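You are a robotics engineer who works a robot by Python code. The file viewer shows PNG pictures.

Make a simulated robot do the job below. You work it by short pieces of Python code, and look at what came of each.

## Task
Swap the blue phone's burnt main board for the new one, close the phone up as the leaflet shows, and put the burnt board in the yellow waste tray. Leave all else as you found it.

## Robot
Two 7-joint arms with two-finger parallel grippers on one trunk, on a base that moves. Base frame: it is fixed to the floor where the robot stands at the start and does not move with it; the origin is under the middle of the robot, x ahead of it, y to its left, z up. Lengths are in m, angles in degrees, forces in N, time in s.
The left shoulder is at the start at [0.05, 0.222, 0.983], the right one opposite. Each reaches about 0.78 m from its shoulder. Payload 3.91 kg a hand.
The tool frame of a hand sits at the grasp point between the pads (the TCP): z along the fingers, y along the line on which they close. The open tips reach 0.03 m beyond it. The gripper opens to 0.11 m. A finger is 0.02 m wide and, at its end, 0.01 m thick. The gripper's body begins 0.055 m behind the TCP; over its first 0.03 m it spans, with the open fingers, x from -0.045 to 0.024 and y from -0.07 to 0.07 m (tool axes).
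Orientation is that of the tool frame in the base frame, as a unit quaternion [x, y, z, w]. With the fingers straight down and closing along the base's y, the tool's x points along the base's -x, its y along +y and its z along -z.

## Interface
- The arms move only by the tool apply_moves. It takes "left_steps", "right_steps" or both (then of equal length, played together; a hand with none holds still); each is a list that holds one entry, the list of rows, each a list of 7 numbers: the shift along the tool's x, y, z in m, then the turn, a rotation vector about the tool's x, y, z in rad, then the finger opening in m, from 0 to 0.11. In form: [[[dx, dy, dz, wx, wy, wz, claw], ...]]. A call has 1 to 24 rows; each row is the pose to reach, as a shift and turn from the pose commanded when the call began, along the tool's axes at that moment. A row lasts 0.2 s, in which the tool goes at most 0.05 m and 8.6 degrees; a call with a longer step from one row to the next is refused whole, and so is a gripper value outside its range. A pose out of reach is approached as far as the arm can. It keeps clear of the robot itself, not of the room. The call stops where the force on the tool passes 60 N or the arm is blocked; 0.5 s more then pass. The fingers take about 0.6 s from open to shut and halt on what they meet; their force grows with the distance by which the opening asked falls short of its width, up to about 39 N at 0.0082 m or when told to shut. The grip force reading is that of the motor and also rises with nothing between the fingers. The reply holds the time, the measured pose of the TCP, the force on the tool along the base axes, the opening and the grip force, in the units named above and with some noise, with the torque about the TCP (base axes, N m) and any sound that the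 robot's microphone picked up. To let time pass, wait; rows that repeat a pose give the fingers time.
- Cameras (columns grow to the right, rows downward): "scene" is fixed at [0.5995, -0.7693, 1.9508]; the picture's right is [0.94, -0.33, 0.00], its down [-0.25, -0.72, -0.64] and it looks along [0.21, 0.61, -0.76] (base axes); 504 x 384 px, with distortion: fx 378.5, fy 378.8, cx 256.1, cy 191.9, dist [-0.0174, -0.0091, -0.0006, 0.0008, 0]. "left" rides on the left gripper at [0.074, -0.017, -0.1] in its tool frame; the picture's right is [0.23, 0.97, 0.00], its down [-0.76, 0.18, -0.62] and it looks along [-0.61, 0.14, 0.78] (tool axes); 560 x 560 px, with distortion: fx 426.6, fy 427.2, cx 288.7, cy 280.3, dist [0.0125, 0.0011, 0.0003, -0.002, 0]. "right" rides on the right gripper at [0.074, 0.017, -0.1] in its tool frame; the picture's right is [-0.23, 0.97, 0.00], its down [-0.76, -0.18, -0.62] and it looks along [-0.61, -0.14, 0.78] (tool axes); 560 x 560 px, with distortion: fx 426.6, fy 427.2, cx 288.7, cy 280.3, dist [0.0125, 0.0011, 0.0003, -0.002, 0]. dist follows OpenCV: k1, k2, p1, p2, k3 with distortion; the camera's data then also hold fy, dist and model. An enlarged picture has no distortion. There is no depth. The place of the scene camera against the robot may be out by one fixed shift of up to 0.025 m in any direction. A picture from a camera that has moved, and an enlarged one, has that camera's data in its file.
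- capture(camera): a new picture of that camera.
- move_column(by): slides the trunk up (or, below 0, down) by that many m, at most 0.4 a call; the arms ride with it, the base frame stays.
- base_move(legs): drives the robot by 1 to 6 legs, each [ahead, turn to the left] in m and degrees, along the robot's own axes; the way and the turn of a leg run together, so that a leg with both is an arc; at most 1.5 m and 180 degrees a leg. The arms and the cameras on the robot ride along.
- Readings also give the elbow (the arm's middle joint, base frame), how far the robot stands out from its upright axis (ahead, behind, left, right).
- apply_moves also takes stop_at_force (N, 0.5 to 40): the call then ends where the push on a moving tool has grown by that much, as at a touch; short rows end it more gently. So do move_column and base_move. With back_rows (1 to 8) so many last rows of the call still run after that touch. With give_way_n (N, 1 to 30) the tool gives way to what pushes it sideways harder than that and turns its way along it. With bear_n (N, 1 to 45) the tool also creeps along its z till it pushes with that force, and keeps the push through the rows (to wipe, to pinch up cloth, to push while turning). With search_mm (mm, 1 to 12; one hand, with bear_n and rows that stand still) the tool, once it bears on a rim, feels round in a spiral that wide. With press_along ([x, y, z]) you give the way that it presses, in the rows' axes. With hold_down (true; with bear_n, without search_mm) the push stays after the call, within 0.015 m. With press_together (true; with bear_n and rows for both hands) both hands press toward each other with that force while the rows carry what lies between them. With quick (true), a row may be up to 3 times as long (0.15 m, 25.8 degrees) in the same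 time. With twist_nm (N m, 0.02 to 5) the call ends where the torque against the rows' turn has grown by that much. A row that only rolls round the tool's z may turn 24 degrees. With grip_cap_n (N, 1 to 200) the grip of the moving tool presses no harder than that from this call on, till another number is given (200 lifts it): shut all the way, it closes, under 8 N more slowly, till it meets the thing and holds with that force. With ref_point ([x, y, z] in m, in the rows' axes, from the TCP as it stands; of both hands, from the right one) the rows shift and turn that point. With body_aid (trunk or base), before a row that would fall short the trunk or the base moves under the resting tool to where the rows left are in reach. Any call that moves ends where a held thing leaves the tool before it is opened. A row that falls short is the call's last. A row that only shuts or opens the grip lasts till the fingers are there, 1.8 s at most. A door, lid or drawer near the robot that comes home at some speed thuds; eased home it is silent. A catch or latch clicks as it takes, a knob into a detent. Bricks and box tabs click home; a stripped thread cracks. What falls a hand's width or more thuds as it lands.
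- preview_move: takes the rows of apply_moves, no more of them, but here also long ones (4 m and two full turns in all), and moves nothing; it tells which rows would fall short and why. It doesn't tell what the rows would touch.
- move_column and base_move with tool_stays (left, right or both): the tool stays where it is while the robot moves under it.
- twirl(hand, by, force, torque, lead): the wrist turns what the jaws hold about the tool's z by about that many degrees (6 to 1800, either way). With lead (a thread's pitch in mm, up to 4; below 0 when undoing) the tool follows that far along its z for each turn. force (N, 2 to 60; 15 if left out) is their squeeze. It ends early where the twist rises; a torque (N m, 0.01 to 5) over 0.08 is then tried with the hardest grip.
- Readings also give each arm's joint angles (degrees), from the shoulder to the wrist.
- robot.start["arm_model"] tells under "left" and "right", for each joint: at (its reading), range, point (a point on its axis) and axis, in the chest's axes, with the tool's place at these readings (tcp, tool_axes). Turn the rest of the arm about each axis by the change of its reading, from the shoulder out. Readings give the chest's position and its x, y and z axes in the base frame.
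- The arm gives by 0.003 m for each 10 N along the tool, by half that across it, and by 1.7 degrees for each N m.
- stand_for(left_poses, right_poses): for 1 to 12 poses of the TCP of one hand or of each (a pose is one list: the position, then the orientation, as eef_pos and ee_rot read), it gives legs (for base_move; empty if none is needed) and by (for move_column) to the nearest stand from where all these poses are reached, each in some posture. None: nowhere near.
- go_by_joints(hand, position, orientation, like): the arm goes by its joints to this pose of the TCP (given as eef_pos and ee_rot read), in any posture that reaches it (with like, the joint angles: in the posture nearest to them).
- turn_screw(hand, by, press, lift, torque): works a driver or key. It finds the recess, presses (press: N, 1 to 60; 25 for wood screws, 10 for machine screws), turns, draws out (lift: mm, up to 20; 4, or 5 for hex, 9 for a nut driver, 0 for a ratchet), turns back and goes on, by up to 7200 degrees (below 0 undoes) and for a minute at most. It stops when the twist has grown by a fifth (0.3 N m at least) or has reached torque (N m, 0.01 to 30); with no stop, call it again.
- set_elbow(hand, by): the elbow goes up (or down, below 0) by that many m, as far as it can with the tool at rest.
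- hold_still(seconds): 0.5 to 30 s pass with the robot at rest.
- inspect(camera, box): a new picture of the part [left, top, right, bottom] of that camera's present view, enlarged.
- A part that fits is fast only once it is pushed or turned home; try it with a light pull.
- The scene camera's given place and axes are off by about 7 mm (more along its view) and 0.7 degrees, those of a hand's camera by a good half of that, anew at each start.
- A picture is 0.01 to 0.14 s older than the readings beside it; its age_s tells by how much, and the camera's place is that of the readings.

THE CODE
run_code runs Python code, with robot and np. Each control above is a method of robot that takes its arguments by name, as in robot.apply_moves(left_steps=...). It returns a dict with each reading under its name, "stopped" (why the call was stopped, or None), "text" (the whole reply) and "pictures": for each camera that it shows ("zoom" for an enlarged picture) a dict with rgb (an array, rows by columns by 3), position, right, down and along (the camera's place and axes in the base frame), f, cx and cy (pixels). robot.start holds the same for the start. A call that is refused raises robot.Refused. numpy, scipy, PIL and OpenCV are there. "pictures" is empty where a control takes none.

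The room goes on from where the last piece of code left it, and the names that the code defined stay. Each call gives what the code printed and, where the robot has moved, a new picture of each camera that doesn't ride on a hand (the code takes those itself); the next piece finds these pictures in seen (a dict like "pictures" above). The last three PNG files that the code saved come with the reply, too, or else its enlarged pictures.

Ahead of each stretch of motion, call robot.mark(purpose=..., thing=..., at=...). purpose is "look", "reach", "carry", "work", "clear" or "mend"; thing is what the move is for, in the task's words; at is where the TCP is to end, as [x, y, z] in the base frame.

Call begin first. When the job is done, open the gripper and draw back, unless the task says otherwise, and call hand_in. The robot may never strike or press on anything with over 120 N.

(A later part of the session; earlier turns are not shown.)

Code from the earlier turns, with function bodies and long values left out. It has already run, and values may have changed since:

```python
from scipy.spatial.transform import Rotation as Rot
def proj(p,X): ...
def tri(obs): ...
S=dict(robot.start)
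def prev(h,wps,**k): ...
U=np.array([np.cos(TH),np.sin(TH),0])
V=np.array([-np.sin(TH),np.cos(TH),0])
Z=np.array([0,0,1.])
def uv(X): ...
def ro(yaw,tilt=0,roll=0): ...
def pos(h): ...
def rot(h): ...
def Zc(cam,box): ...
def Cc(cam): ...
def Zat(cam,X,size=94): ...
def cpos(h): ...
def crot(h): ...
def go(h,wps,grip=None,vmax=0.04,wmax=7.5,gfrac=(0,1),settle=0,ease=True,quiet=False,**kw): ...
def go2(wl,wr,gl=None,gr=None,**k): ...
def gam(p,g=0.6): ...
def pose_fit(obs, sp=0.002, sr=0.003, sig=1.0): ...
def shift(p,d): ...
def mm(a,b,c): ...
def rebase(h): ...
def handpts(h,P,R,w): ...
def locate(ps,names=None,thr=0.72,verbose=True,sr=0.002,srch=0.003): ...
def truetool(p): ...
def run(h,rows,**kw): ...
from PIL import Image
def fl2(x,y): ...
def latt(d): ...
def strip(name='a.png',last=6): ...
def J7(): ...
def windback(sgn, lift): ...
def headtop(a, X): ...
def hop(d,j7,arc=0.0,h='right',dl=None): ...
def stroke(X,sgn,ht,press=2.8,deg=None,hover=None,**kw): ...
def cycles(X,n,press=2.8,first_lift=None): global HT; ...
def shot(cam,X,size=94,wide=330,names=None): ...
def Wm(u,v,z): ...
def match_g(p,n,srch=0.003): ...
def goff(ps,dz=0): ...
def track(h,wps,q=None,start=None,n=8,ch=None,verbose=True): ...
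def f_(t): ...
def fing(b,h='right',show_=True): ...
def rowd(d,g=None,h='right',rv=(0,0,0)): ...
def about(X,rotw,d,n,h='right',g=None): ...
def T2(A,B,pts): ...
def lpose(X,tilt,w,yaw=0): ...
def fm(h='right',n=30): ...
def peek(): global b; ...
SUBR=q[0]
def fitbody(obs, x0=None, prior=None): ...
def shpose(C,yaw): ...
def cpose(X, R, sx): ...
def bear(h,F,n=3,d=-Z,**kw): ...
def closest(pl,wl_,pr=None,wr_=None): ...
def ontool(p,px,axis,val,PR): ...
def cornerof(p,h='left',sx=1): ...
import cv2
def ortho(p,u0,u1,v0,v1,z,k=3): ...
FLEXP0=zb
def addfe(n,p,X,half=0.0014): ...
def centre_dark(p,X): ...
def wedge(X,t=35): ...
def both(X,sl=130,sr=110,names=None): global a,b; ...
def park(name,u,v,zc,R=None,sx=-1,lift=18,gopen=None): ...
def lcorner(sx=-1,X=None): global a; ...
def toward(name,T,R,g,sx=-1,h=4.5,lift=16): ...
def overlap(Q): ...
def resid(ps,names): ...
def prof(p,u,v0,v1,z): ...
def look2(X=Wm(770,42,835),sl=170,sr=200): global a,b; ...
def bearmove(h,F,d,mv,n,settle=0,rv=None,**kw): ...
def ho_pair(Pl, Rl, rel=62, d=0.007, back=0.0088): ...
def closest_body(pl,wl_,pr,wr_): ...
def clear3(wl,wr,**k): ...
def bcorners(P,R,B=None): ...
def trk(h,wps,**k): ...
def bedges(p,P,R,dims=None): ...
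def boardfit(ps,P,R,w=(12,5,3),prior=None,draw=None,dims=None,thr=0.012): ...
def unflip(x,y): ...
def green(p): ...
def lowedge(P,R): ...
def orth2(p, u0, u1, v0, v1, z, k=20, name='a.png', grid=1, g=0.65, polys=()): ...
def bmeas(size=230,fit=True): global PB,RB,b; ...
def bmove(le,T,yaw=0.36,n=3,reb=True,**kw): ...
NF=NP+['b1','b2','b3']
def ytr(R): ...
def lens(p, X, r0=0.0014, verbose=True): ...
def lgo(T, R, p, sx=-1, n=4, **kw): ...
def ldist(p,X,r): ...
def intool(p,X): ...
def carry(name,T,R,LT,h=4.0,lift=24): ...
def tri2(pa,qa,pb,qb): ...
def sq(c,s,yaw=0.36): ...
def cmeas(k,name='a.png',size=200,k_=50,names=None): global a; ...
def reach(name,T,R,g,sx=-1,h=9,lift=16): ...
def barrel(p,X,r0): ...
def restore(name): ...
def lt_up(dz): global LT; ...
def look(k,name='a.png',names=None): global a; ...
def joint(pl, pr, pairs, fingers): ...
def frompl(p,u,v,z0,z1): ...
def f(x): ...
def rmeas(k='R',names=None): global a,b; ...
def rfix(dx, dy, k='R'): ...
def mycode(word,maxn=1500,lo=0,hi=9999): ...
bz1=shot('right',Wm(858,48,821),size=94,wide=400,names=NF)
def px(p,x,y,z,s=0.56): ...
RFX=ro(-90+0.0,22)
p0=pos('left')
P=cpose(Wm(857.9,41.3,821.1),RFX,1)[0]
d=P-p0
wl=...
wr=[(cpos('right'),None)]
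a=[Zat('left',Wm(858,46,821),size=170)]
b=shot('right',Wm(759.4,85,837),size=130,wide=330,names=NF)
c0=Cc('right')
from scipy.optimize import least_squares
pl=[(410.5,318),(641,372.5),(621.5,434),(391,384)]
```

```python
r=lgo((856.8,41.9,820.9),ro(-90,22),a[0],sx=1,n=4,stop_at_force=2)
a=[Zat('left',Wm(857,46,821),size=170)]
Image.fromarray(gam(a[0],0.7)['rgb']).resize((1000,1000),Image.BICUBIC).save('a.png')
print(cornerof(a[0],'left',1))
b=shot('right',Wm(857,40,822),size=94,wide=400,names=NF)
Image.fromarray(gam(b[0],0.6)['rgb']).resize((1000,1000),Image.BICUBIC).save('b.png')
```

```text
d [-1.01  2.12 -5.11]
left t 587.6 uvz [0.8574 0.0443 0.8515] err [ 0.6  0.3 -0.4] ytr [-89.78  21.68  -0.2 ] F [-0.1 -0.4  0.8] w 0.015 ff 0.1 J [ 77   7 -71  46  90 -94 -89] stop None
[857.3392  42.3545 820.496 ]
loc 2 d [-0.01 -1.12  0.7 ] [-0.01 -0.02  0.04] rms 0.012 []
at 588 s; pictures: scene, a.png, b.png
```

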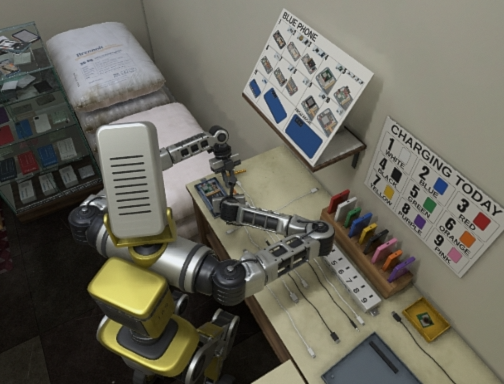

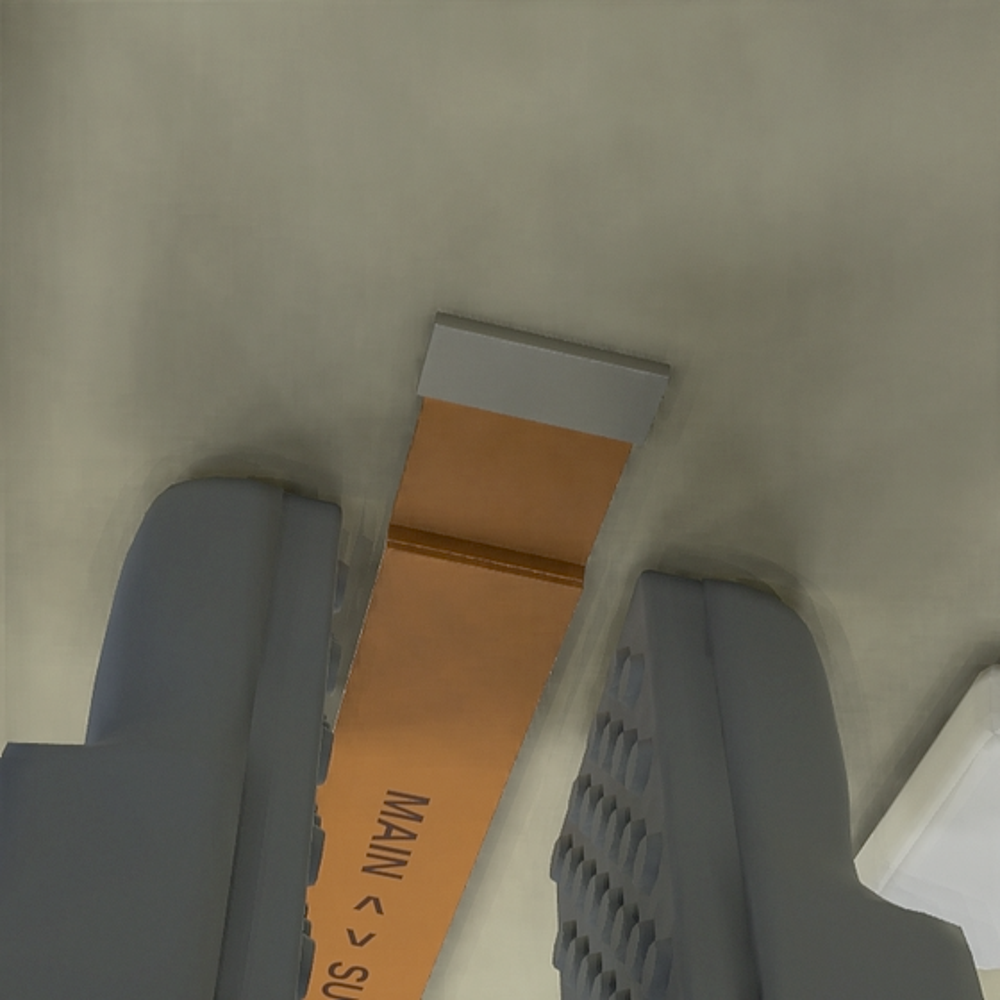

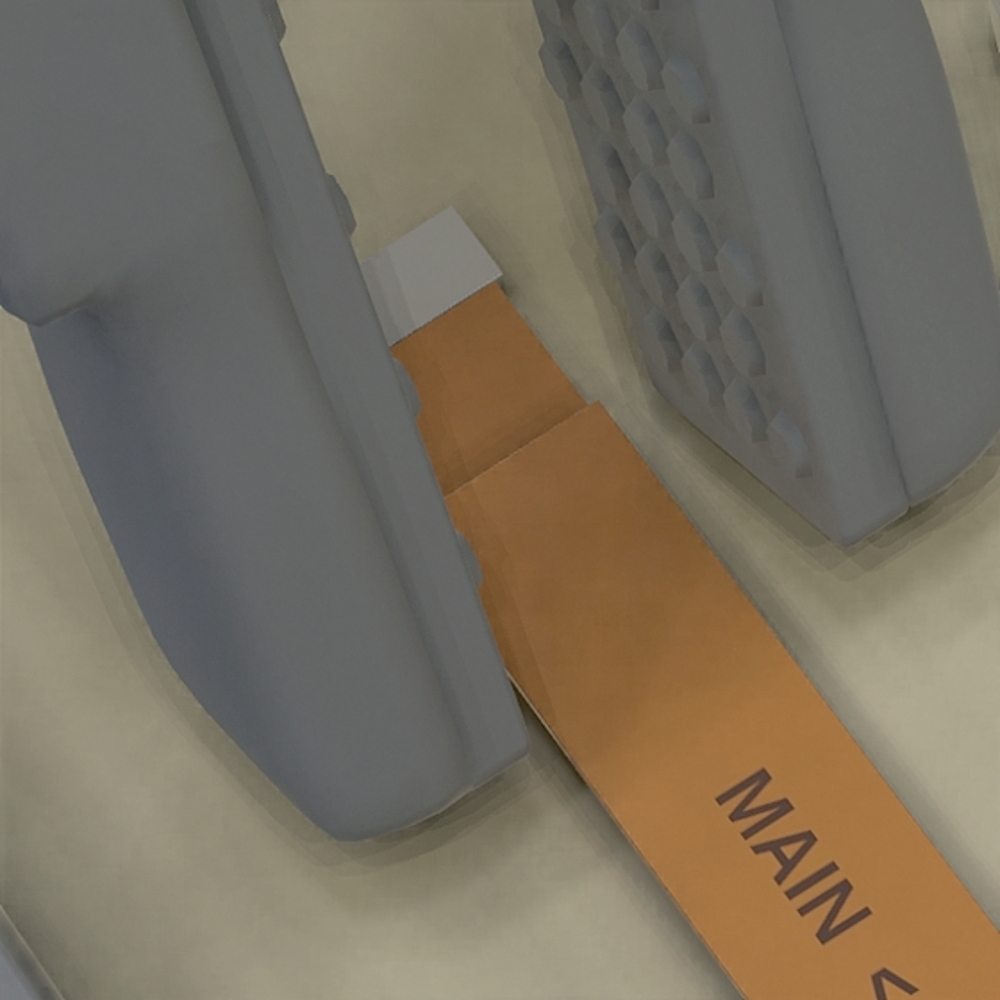

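```python
pl=[(436,323),(668,378),(646,440),(417,391)]
for z in (819.5,820.2,820.9):
    m=np.array([px(a[0],*q,z) for q in pl]); s_=np.array([px(a[0],*q,z+1.7) for q in [(386,546),(582,589)]])
    print(z,m.round(2).tolist(),'w',np.linalg.norm(m[0]-m[1]).round(2),s_.round(2).tolist(),np.linalg.norm(s_[0]-s_[1]).round(2))
# old picture, warped to this view by the camera's own axes
def same_view(pold,pnew):
    yy,xx=np.mgrid[0:560,0:560].astype(float)
    d=np.stack([(xx-pnew['cx'])/pnew['f'],(yy-pnew['cy'])/pnew['f'],np.ones_like(xx)],-1).reshape(-1,3)
    Rn=np.array([pnew['right'],pnew['down'],pnew['along']]); Ro=np.array([pold['right'],pold['down'],pold['along']])
    Pn,Tn=truetool(pnew); Po,To=truetool(pold)
    w=To.apply(Tn.inv().apply(d@Rn))@Ro.T
    q=np.stack([w[:,0]/w[:,2]*pold['f']+pold['cx'],w[:,1]/w[:,2]*pold['f']+pold['cy']],-1).reshape(560,560,2).astype(np.float32)
    return cv2.remap(gam(pold,0.7)['rgb'],q[...,0],q[...,1],cv2.INTER_CUBIC)
Image.fromarray(same_view(FLEXP0,a[0])).resize((1000,1000),Image.BICUBIC).save('a.png')
```

```text
819.5 [[851.23, 55.83, 819.5], [863.28, 55.72, 819.5], [863.41, 51.14, 819.5], [851.23, 50.95, 819.5]] w 12.05 [[851.7, 40.68, 821.2], [862.79, 40.63, 821.2]] 11.09
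820.2 [[851.16, 56.51, 820.2], [863.12, 56.4, 820.2], [863.25, 51.85, 820.2], [851.16, 51.66, 820.2]] w 11.96 [[851.62, 41.49, 821.9], [862.63, 41.43, 821.9]] 11.01
820.9 [[851.09, 57.19, 820.9], [862.96, 57.08, 820.9], [863.09, 52.56, 820.9], [851.09, 52.38, 820.9]] w 11.87 [[851.55, 42.3, 822.6], [862.47, 42.24, 822.6]] 10.92
at 588 s; pictures: a.png
```

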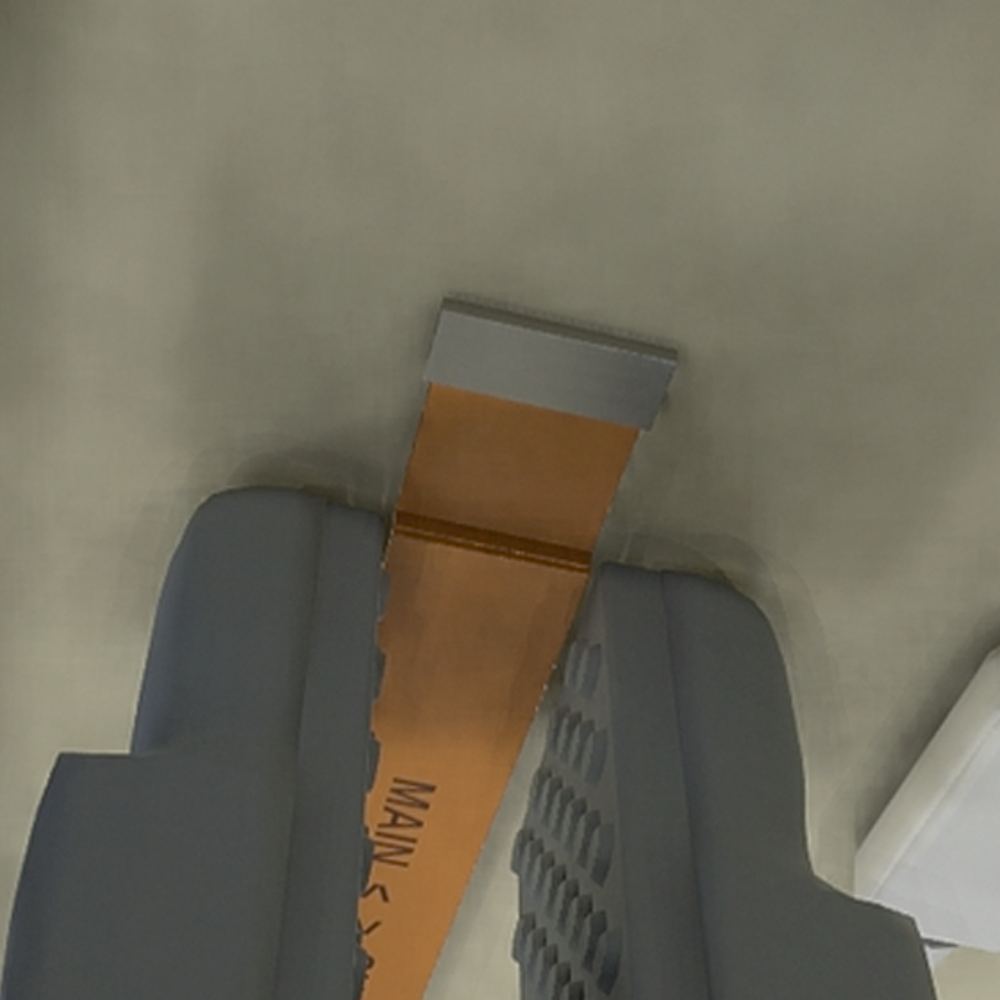

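```python
run('left',[rowd(np.zeros(3),g,'left') for g in (0.0120,0.0080,0.0080,0.0080)])
aF0=Zat('left',Wm(857,46,821),size=170)
robot.mark(purpose='carry',thing='flex cable, back into the phone',at=[float(x) for x in cpose(Wm(769.6,33,835.8),ro(-89.8,22),1)[0]])
p0=cpos('left')
go('left',[(p0+mm(0,0,8),None,0.008),(p0+mm(-10,-1,27),None,0.015)])
aF1=Zat('left',pos('left')+rot('left').apply([0.012,0,0.03]),size=170)
Image.fromarray(gam(aF1,0.7)['rgb']).resize((1000,1000),Image.BICUBIC).save('a.png')
Image.fromarray(same_view(aF0,aF1)).resize((1000,1000),Image.BICUBIC).save('b.png')
c0=Cc('right'); Image.fromarray(gam(c0,0.7)['rgb']).resize((1120,1120),Image.BICUBIC).save('c.png')
```

```text
left t 588.8 uvz [0.8576 0.0442 0.8515] err [ 0.8  0.1 -0.4] ytr [-89.76  21.86   0.14] F [ 0.4 -1.  -0.3] w 0.0109 ff 11.0 J [ 77   7 -70  46  90 -93 -89] stop None
  > left_mean force: [-0.4, 0.15, 0.85]
  > right_mean force: [0.1, 0.01, 0.33]
  M [-0.01, -0.02, 0.0]
left t 589.9 uvz [0.8483 0.0417 0.8797] err [ 1.5 -1.3  0.8] ytr [-89.8   21.8    0.06] F [-0.3 -0.1  0.7] w 0.0109 ff 11.5 J [ 79  10 -70  53  92 -95 -85] stop None
at 590 s; pictures: scene, a.png, b.png, c.png
```

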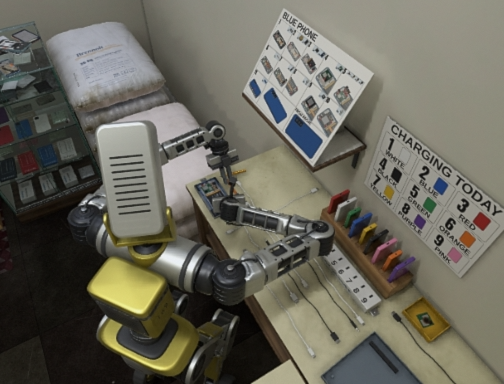

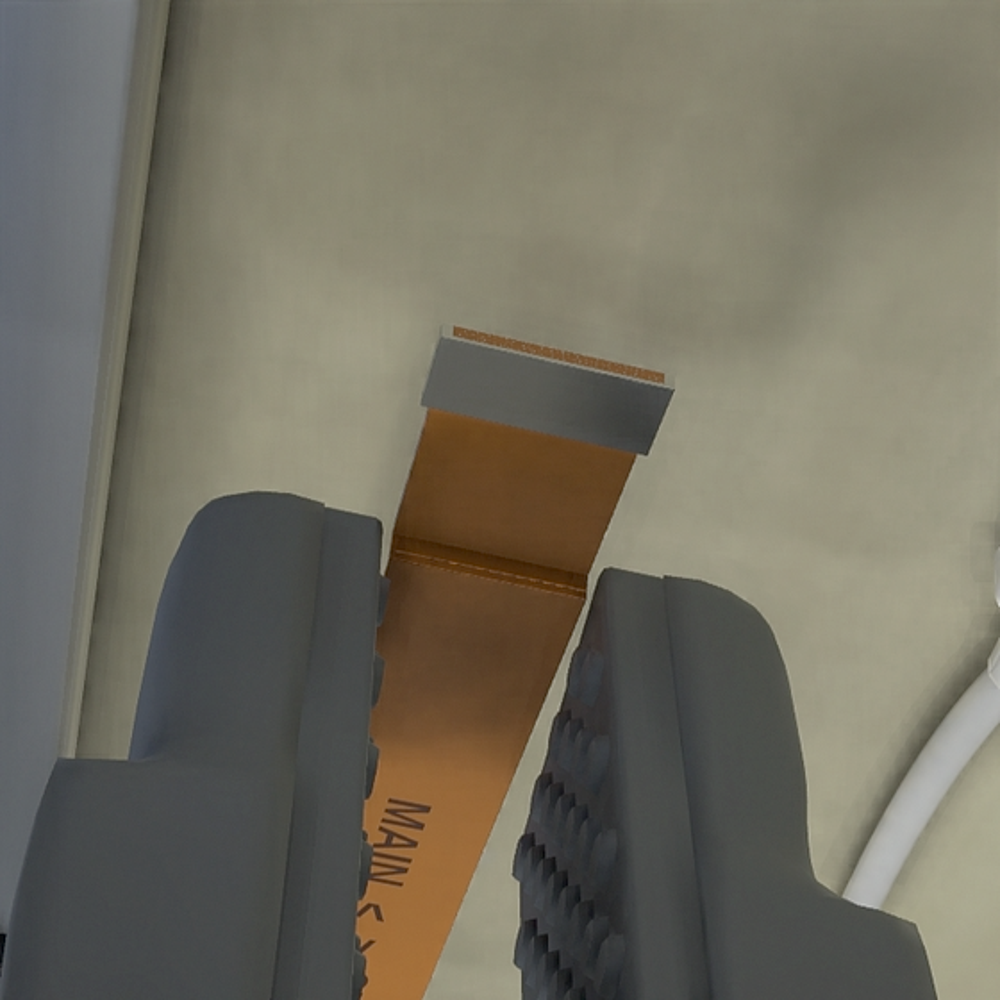

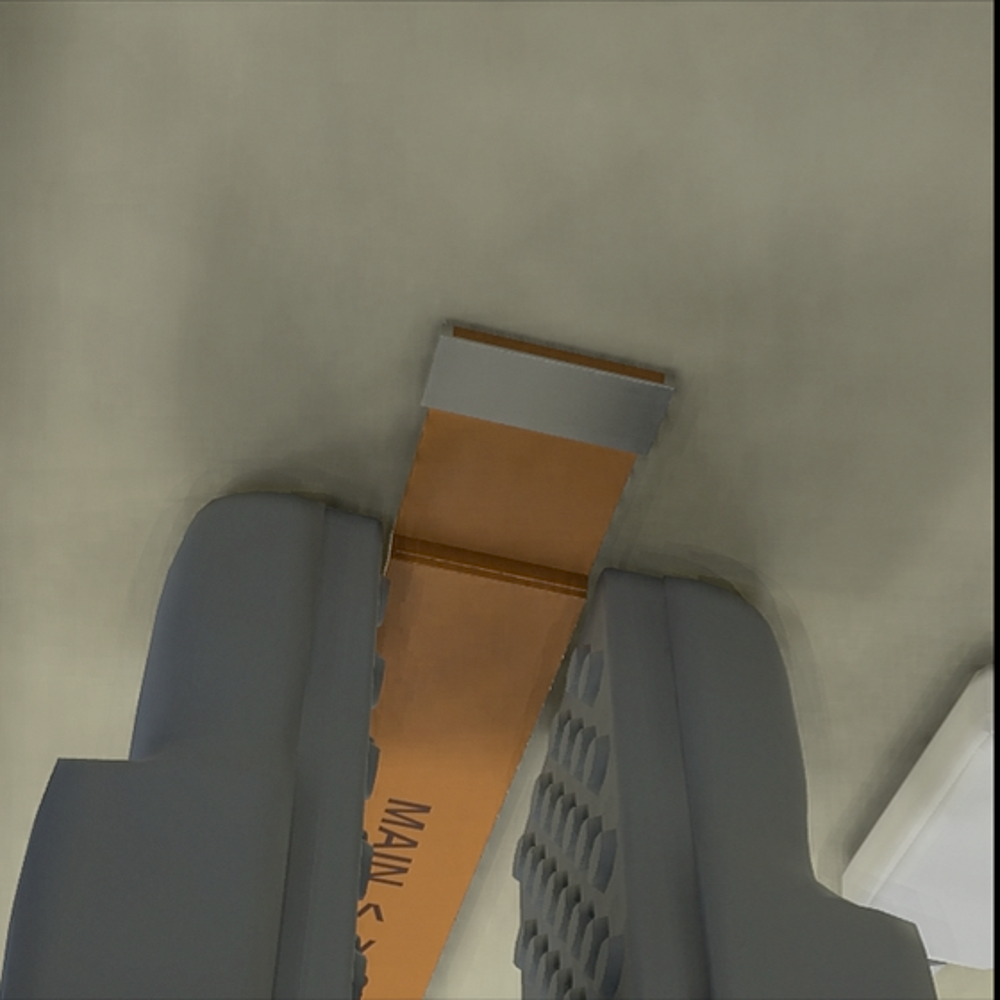

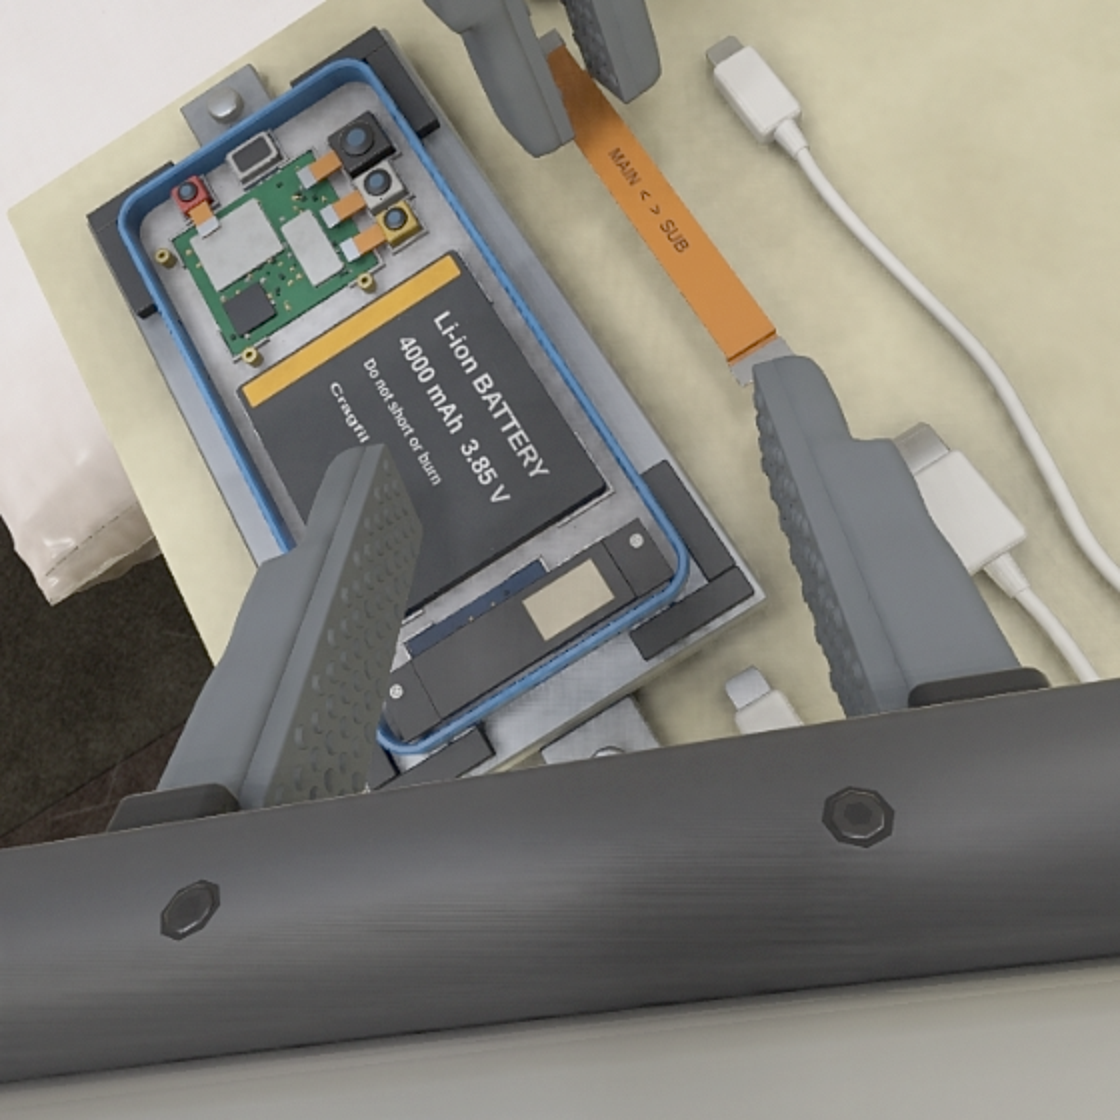

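```python
FLM=dict(m1=(763.6,47.4,835.5),m2=(775.5,47.4,835.5),m3=(775.5,42.4,835.5),m4=(763.6,42.4,835.5),r1=(764.05,32.3,837.2),r2=(775.05,32.3,837.2),
 e1=(764.25,-43.4,837.2),e2=(775.25,-43.4,837.2),s1=(763.8,-44.6,835.5),s2=(775.75,-44.6,835.5),s3=(775.75,-49.55,835.5),s4=(763.8,-49.55,835.5))
b1_=shot('right',Wm(848,-34,849),size=94,wide=400,names=NF)
Image.fromarray(gam(b1_[0],0.7)['rgb']).resize((1000,1000),Image.BICUBIC).save('a.png')
b2_=shot('right',Wm(848,42,849),size=94,wide=400,names=NF)
Image.fromarray(gam(b2_[0],0.7)['rgb']).resize((1000,1000),Image.BICUBIC).save('b.png')
print(cornerof(aF1,'left',1))
```

```text
loc 2 d [-0.07 -0.22 -0.46] [-0.07  0.05 -0.08] rms 0.154 ['p3', 'b3']
loc 3 d [ 0.01 -1.04  0.59] [-0.07  0.09 -0.13] rms 0.117 ['p3', 'b3']
[848.3644  39.6762 848.7001]
at 590 s; pictures: a.png, b.png
```

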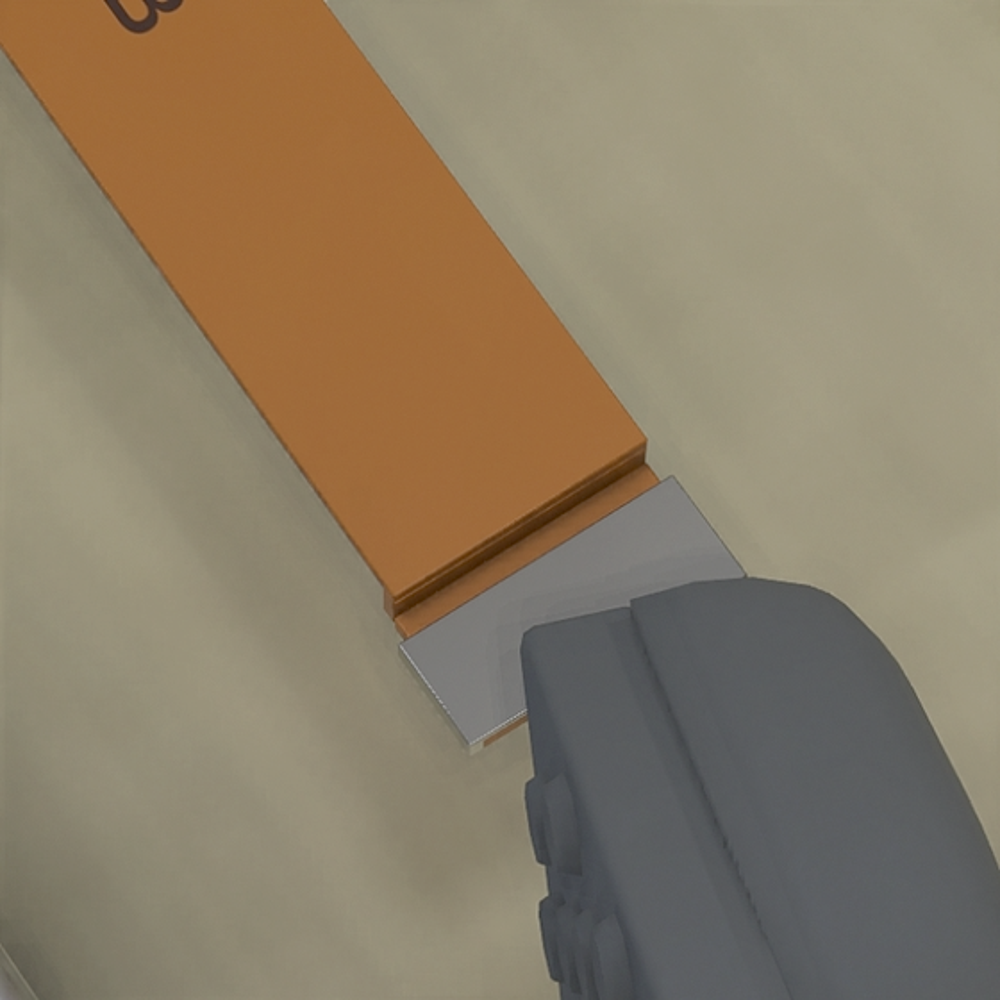

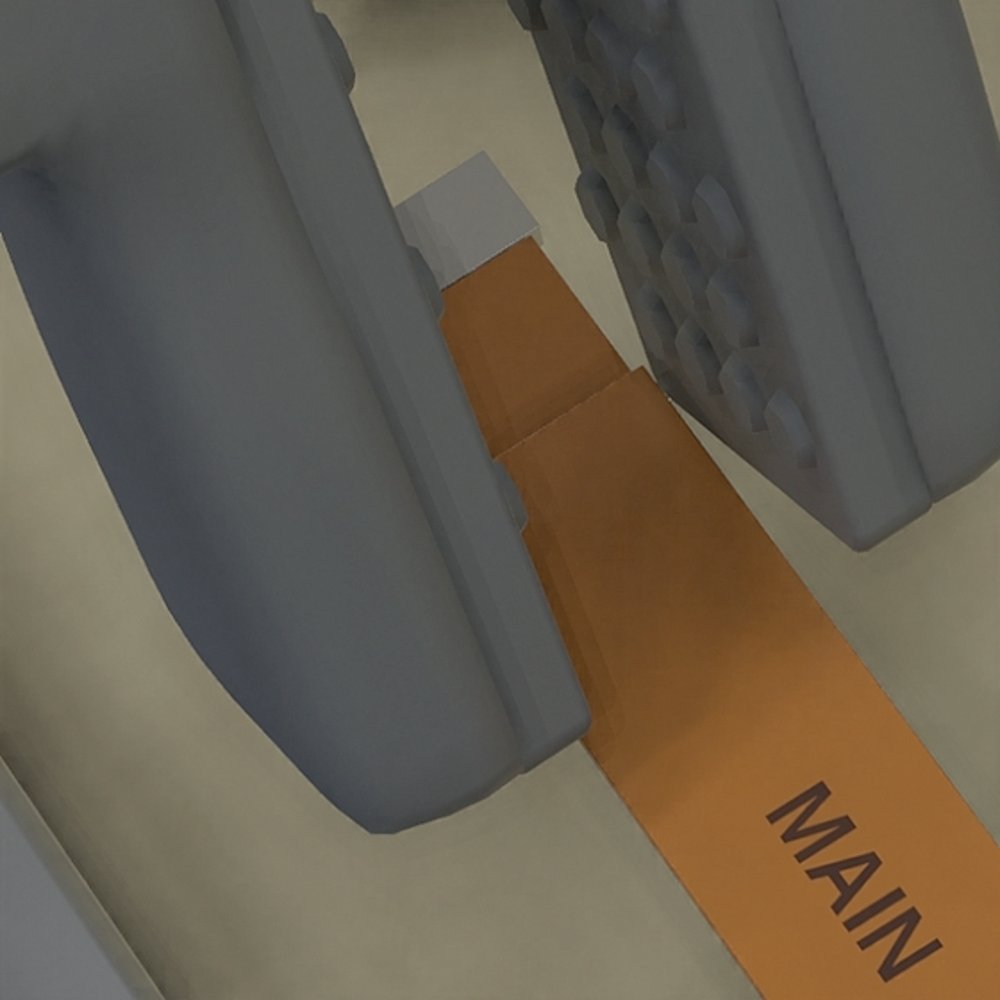

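```python
def rshots(Xs,sizes,names=None):
    c0=Cc('right'); zs=[]
    for X,size in zip(Xs,sizes):
        c=proj(c0,X); l=int(np.clip(c[0]-size/2,0,560-size)); t=int(np.clip(c[1]-size/2,0,560-size)); zs.append(Zc('right',[l,t,l+size,t+size]))
    return locate(zs,names=names or NF)
bb=rshots([Wm(770,-47,835),Wm(790,55,835),Wm(755,55,835),Wm(848,-34,849),Wm(848,42,849)],[94,100,100,94,94])
i1=orth2(SUBR,750,794,-56,-36,833.8,k=24,name=None,g=0.6)
i2=orth2(bb[0],750,794,-56,-36,833.8,k=24,name=None,g=0.6)
o=Image.new('RGB',(i1.width,i1.height*2)); o.paste(i1,(0,0)); o.paste(i2,(0,i1.height)); o.save('a.png')
def flexfit(obs,x0=None,prior=(3,3,3)):
    c=Wm(769.55,32.3,837.2)
    def pose(x): return Wm(*x[:3]),Rot.from_rotvec(np.radians(x[3]*U+x[4]*V+x[5]*Z))
    def f(x):
        T,R=pose(x); o=[]
        for p,k,qx,qy in obs: o+=list((proj(p,T+R.apply(Wm(*FLM[k])-c))-np.array([qx*.56-.5,qy*.56-.5]))/1.5)
        return np.r_[o,x[3:]/np.array(prior)]
    s=least_squares(f,np.r_[x0 if x0 is not None else (769.55,32.3,837.2),0,0,0]); T,R=pose(s.x)
    print('riser',s.x[:3].round(2),'pitch(+:main up),roll,yaw',s.x[3:].round(2),'res',np.abs(s.fun[:-3]).max().round(2)*1.5)
    mc=uv(T+R.apply(Wm(769.55,44.9,835.5)-c))*1000; sc_=uv(T+R.apply(Wm(769.77,-47.08,835.5)-c))*1000; print(' main',mc.round(2),'sub',sc_.round(2))
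    return T,R
Image.fromarray(gam(bb[3],0.7)['rgb']).resize((1000,1000),Image.BICUBIC).save('b.png')
obs=[(aF1,'m1',442,336),(aF1,'m2',673,389),(aF1,'m3',648,455),(aF1,'m4',421,403),(aF1,'r1',389,558),(aF1,'r2',585,600)]
flexfit(obs,(848,39,850))
obs2=[(bb[3],'e1',394,598),(bb[3],'e2',646,439),(bb[3],'s1',400,646),(bb[3],'s2',672,475),(bb[3],'s4',470,742),(bb[4],'m2',484,151),(bb[4],'m3',538,228),(bb[4],'r2',642,365)]
flexfit(obs2,(848,39,850)); flexfit(obs+obs2,(848,39,850))
```

```text
loc 4 d [ 0.54 -1.52  1.03] [-0.    0.14  0.02] rms 0.124 ['p3']
riser [848.31  39.12 850.71] pitch(+:main up),roll,yaw [ 0.4   0.02 -0.4 ] res 0.9450000000000001
 main [848.39  51.74 849.1 ] sub [847.98 -40.24 848.46]
riser [848.67  40.24 849.17] pitch(+:main up),roll,yaw [ 0.6  -0.28 -0.21] res 2.265
 main [848.73  52.86 847.6 ] sub [848.61 -39.12 846.64]
riser [848.27  39.09 850.75] pitch(+:main up),roll,yaw [-0.42  0.56 -0.5 ] res 3.42
 main [848.37  51.67 848.96] sub [847.78 -40.3  849.64]
at 590 s; pictures: a.png, b.png
```

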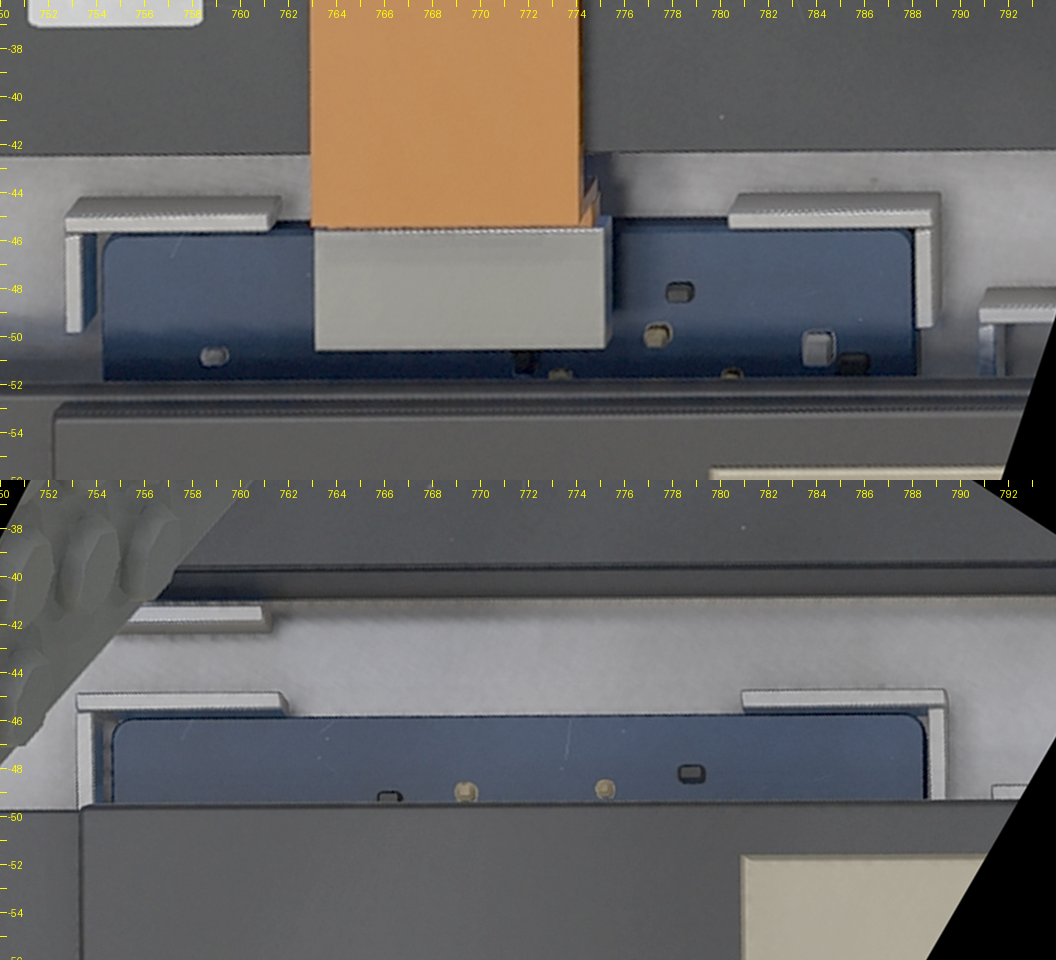

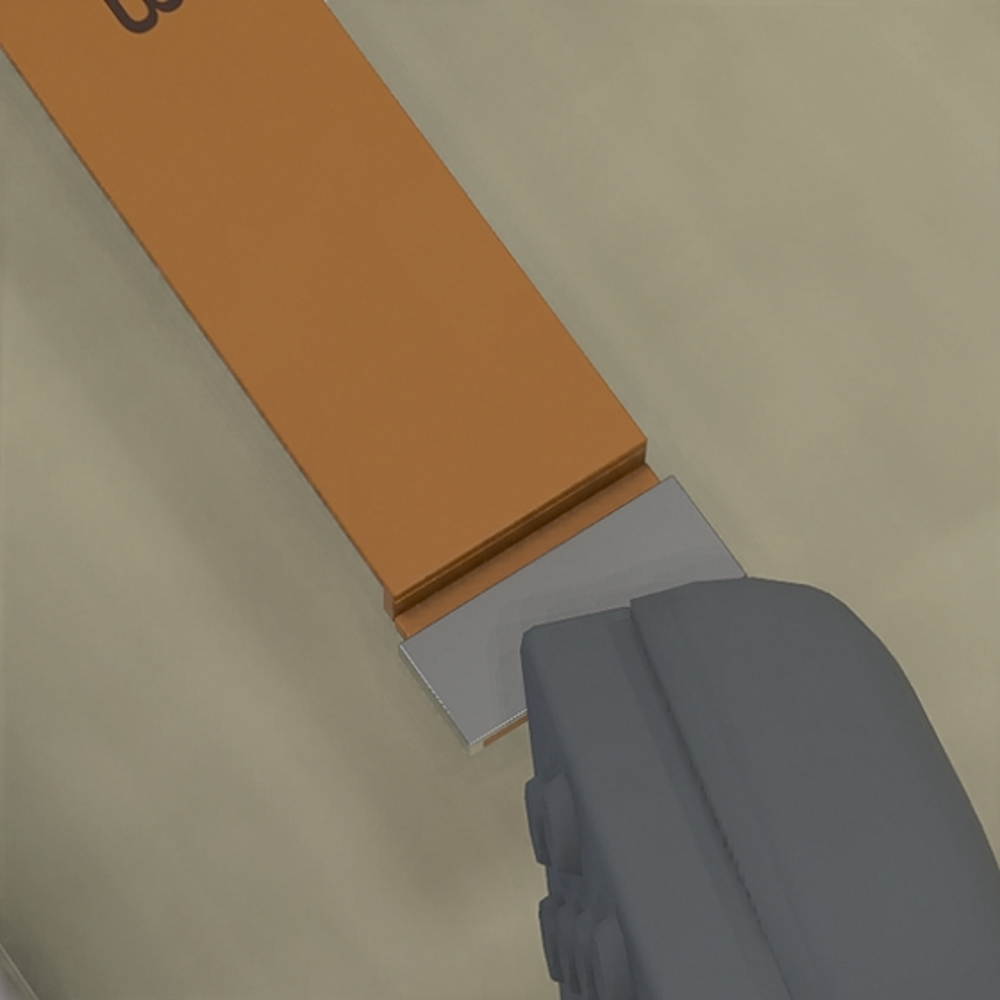

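```python
HR=handpts('right',pos('right'),rot('right'),S['right_grip_width']); print('right low',HR[:,2].min())
Tf,Rf_=flexfit(obs,(848,39,850))
Pt,Rt=truetool(aF1); LTF=Rt.inv().apply(Tf-Pt); print(LTF*1000)
rebase('left'); p0=pos('left'); Rn=Rot.from_rotvec(np.radians(0.68)*Z)*rot('left')
P=Wm(769.65,32.3,837.2)-Rn.apply(LTF)
wl=[(p0+0.5*np.r_[(P-p0)[:2],0]+mm(0,0,2),Rn,0.03),(P+mm(4,0,12),Rn,0.025),(P+mm(0,0,4.5),Rn,0.008)]
r=prev('left',wl); clear3(wl,[(cpos('right'),None)])
if 'every row is in reach' in r['text'] and HR[:,2].min()>0.858:
    go('left',wl,settle=1)
    a=shot('left',Wm(769.6,40,837),size=200,wide=340,names=NF)
    Image.fromarray(gam(a[0],0.7)['rgb']).resize((1000,1000),Image.BICUBIC).save('a.png')
    bb=rshots([Wm(770,-47,838),Wm(790,55,835),Wm(755,55,835)],[94,100,100])
    Image.fromarray(gam(bb[0],0.7)['rgb']).resize((1000,1000),Image.BICUBIC).save('b.png')
    print(cornerof(a[0],'left',1))
```

```text
right low 0.8597772223532482
riser [848.31  39.12 850.71] pitch(+:main up),roll,yaw [ 0.4   0.02 -0.4 ] res 0.9450000000000001
 main [848.39  51.74 849.1 ] sub [847.98 -40.24 848.46]
[ 8.3854 -0.0562 27.8645]
4 every row is in reach
4 [56, 41, 42, 44]
left t 591.1 uvz [0.7694 0.0357 0.8702] err [-0.3  0.8 -0.5] ytr [-89.31  21.9    0.14] F [ 0.3 -0.5  0.3] w 0.0109 ff 11.4 J [ 72  26 -68  82  93 -94 -72] stop None
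loc 9 d [-0.05 -1.85 -0.86] [ 0.18 -0.5   0.06] rms 0.131 ['b3', 'b1', 'b3']
loc 2 d [-0.33 -0.29 -0.24] [-0.07  0.05 -0.08] rms 0.149 ['p3', 'b3']
[770.38    31.9461 838.3519]
at 591 s; pictures: scene, a.png, b.png
```

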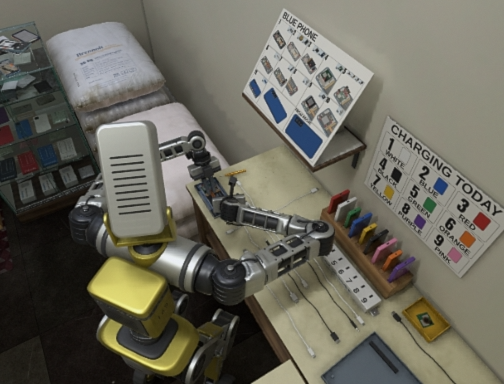

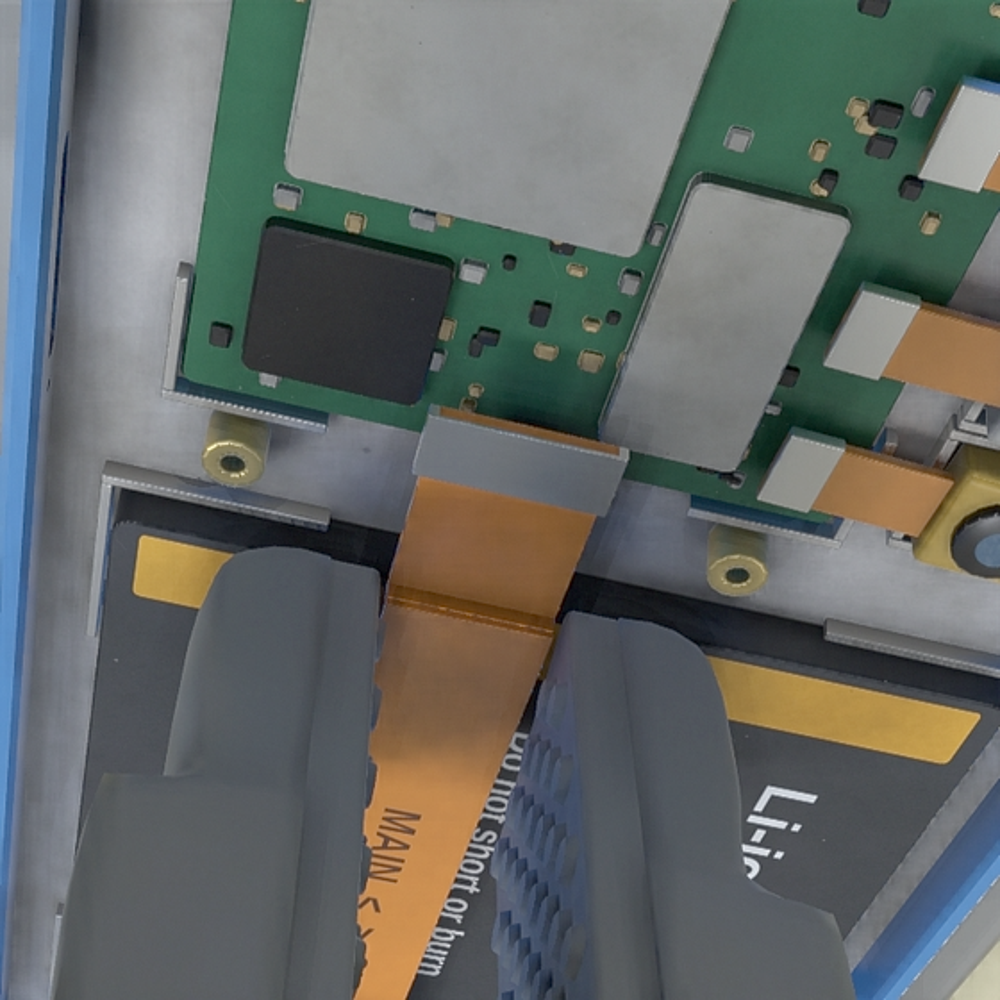

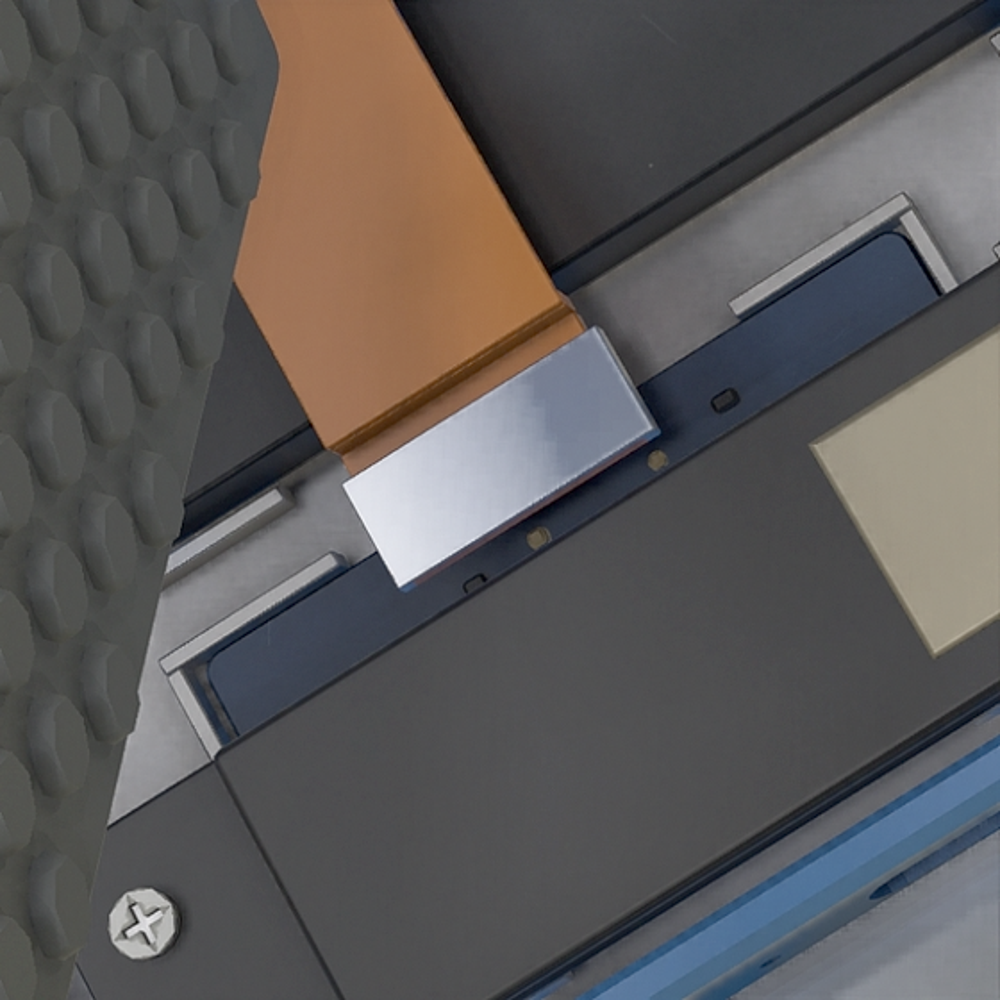

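```python
def manloc(p,pts,sr=0.002):
    obs=[(p,Wm(*X),q[0]*.56-.5,q[1]*.56-.5) for X,q in pts]
    d,r_=pose_fit(obs,sp=0.0015,sr=sr,sig=0.5); print('d',(uv(d[:3])*1000).round(2),np.degrees(d[3:]).round(2),'res',np.round(r_,2).tolist()); return shift(p,d)
for q in [(233,463),(737,575)]: print(px(a[0],*q,835.65).round(2))
bs=manloc(bb[0],[((753.2,-44.85,833.8),(160,661)),((789.35,-44.7,833.8),(905,193)),((778.8,-48.2,833.8),(724,400))])
obs=[(a[0],'m1',430,415),(a[0],'m2',628,461),(a[0],'m3',607,517),(a[0],'m4',413,472),(a[0],'r1',387,601),(a[0],'r2',554,636)]
flexfit(obs)
Pt,Rt=truetool(a[0]); print('by LTF',uv(Pt+Rt.apply(LTF))*1000)
obs2=[(bs,'e1',328,450),(bs,'e2',563,301),(bs,'s1',343,484),(bs,'s2',596,325),(bs,'s3',660,428),(bs,'s4',399,588)]
flexfit(obs+obs2)
for z in (837.5,838.5,839.5):
    m=np.array([px(bs,o[2],o[3],z) for o in obs2[2:]]); print(z,m.mean(0).round(2),np.linalg.norm(m[0]-m[1]).round(2),np.linalg.norm(m[2]-m[3]).round(2))
```

```text
[753.82  35.88 835.65]
[786.72  35.71 835.65]
d [ 0.39 -0.99  1.41] [-0.   -0.    0.03] res [[-0.02, 0.0], [-0.04, -0.02], [0.08, 0.02]]
riser [770.33  31.73 840.41] pitch(+:main up),roll,yaw [ 1.84 -0.81  0.43] res 0.8400000000000001
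 main [770.25  44.38 839.12] sub [771.19 -47.55 836.18]
by LTF [770.3077  31.3946 840.3656]
riser [770.09  32.84 841.55] pitch(+:main up),roll,yaw [1.28 0.17 0.07] res 2.19
 main [770.07  45.48 840.13] sub [770.4  -46.48 838.07]
837.5 [770.28 -46.24 837.5 ] 12.07 12.28
838.5 [770.47 -46.55 838.5 ] 12.0 12.21
839.5 [770.66 -46.86 839.5 ] 11.93 12.14
at 591 s; pictures: none, as the robot has not moved
```

```python
Xr=cpos('left')+crot('left').apply(LTF)
rows=about(Xr,np.radians(0.2)*Z,mm(-0.6,0.55,-2.2),3,'left')
r=run('left',rows+[rows[-1]],stop_at_force=1.5)
def flexlook():
    global a,bb
    a=shot('left',Wm(769.6,40,837),size=200,wide=340,names=NF)
    Image.fromarray(gam(a[0],0.7)['rgb']).resize((1000,1000),Image.BICUBIC).save('a.png')
    bb=[Zat('right',Wm(770,-47,836),size=94)]
    Image.fromarray(gam(bb[0],0.7)['rgb']).resize((1000,1000),Image.BICUBIC).save('b.png')
    print(cornerof(a[0],'left',1)); Pt,Rt=truetool(a[0]); print('by LTF',uv(Pt+Rt.apply(LTF))*1000)
flexlook()
```

```text
left t 592.2 uvz [0.7673 0.0365 0.8673] err [-1.7  1.1 -1.2] ytr [-88.8   21.9    0.11] F [ 0.8 -0.7 -0.3] w 0.0109 ff 11.3 J [ 72  27 -68  82  93 -94 -72] stop None
  M [0.01, -0.04, -0.02]
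loc 8 d [ 0.09 -1.97 -0.68] [ 0.16 -0.55  0.17] rms 0.133 ['b3', 'b1', 'b3']
[768.698   32.617  835.6891]
by LTF [768.631   32.0657 837.7031]
at 592 s; pictures: scene, a.png, b.png
```

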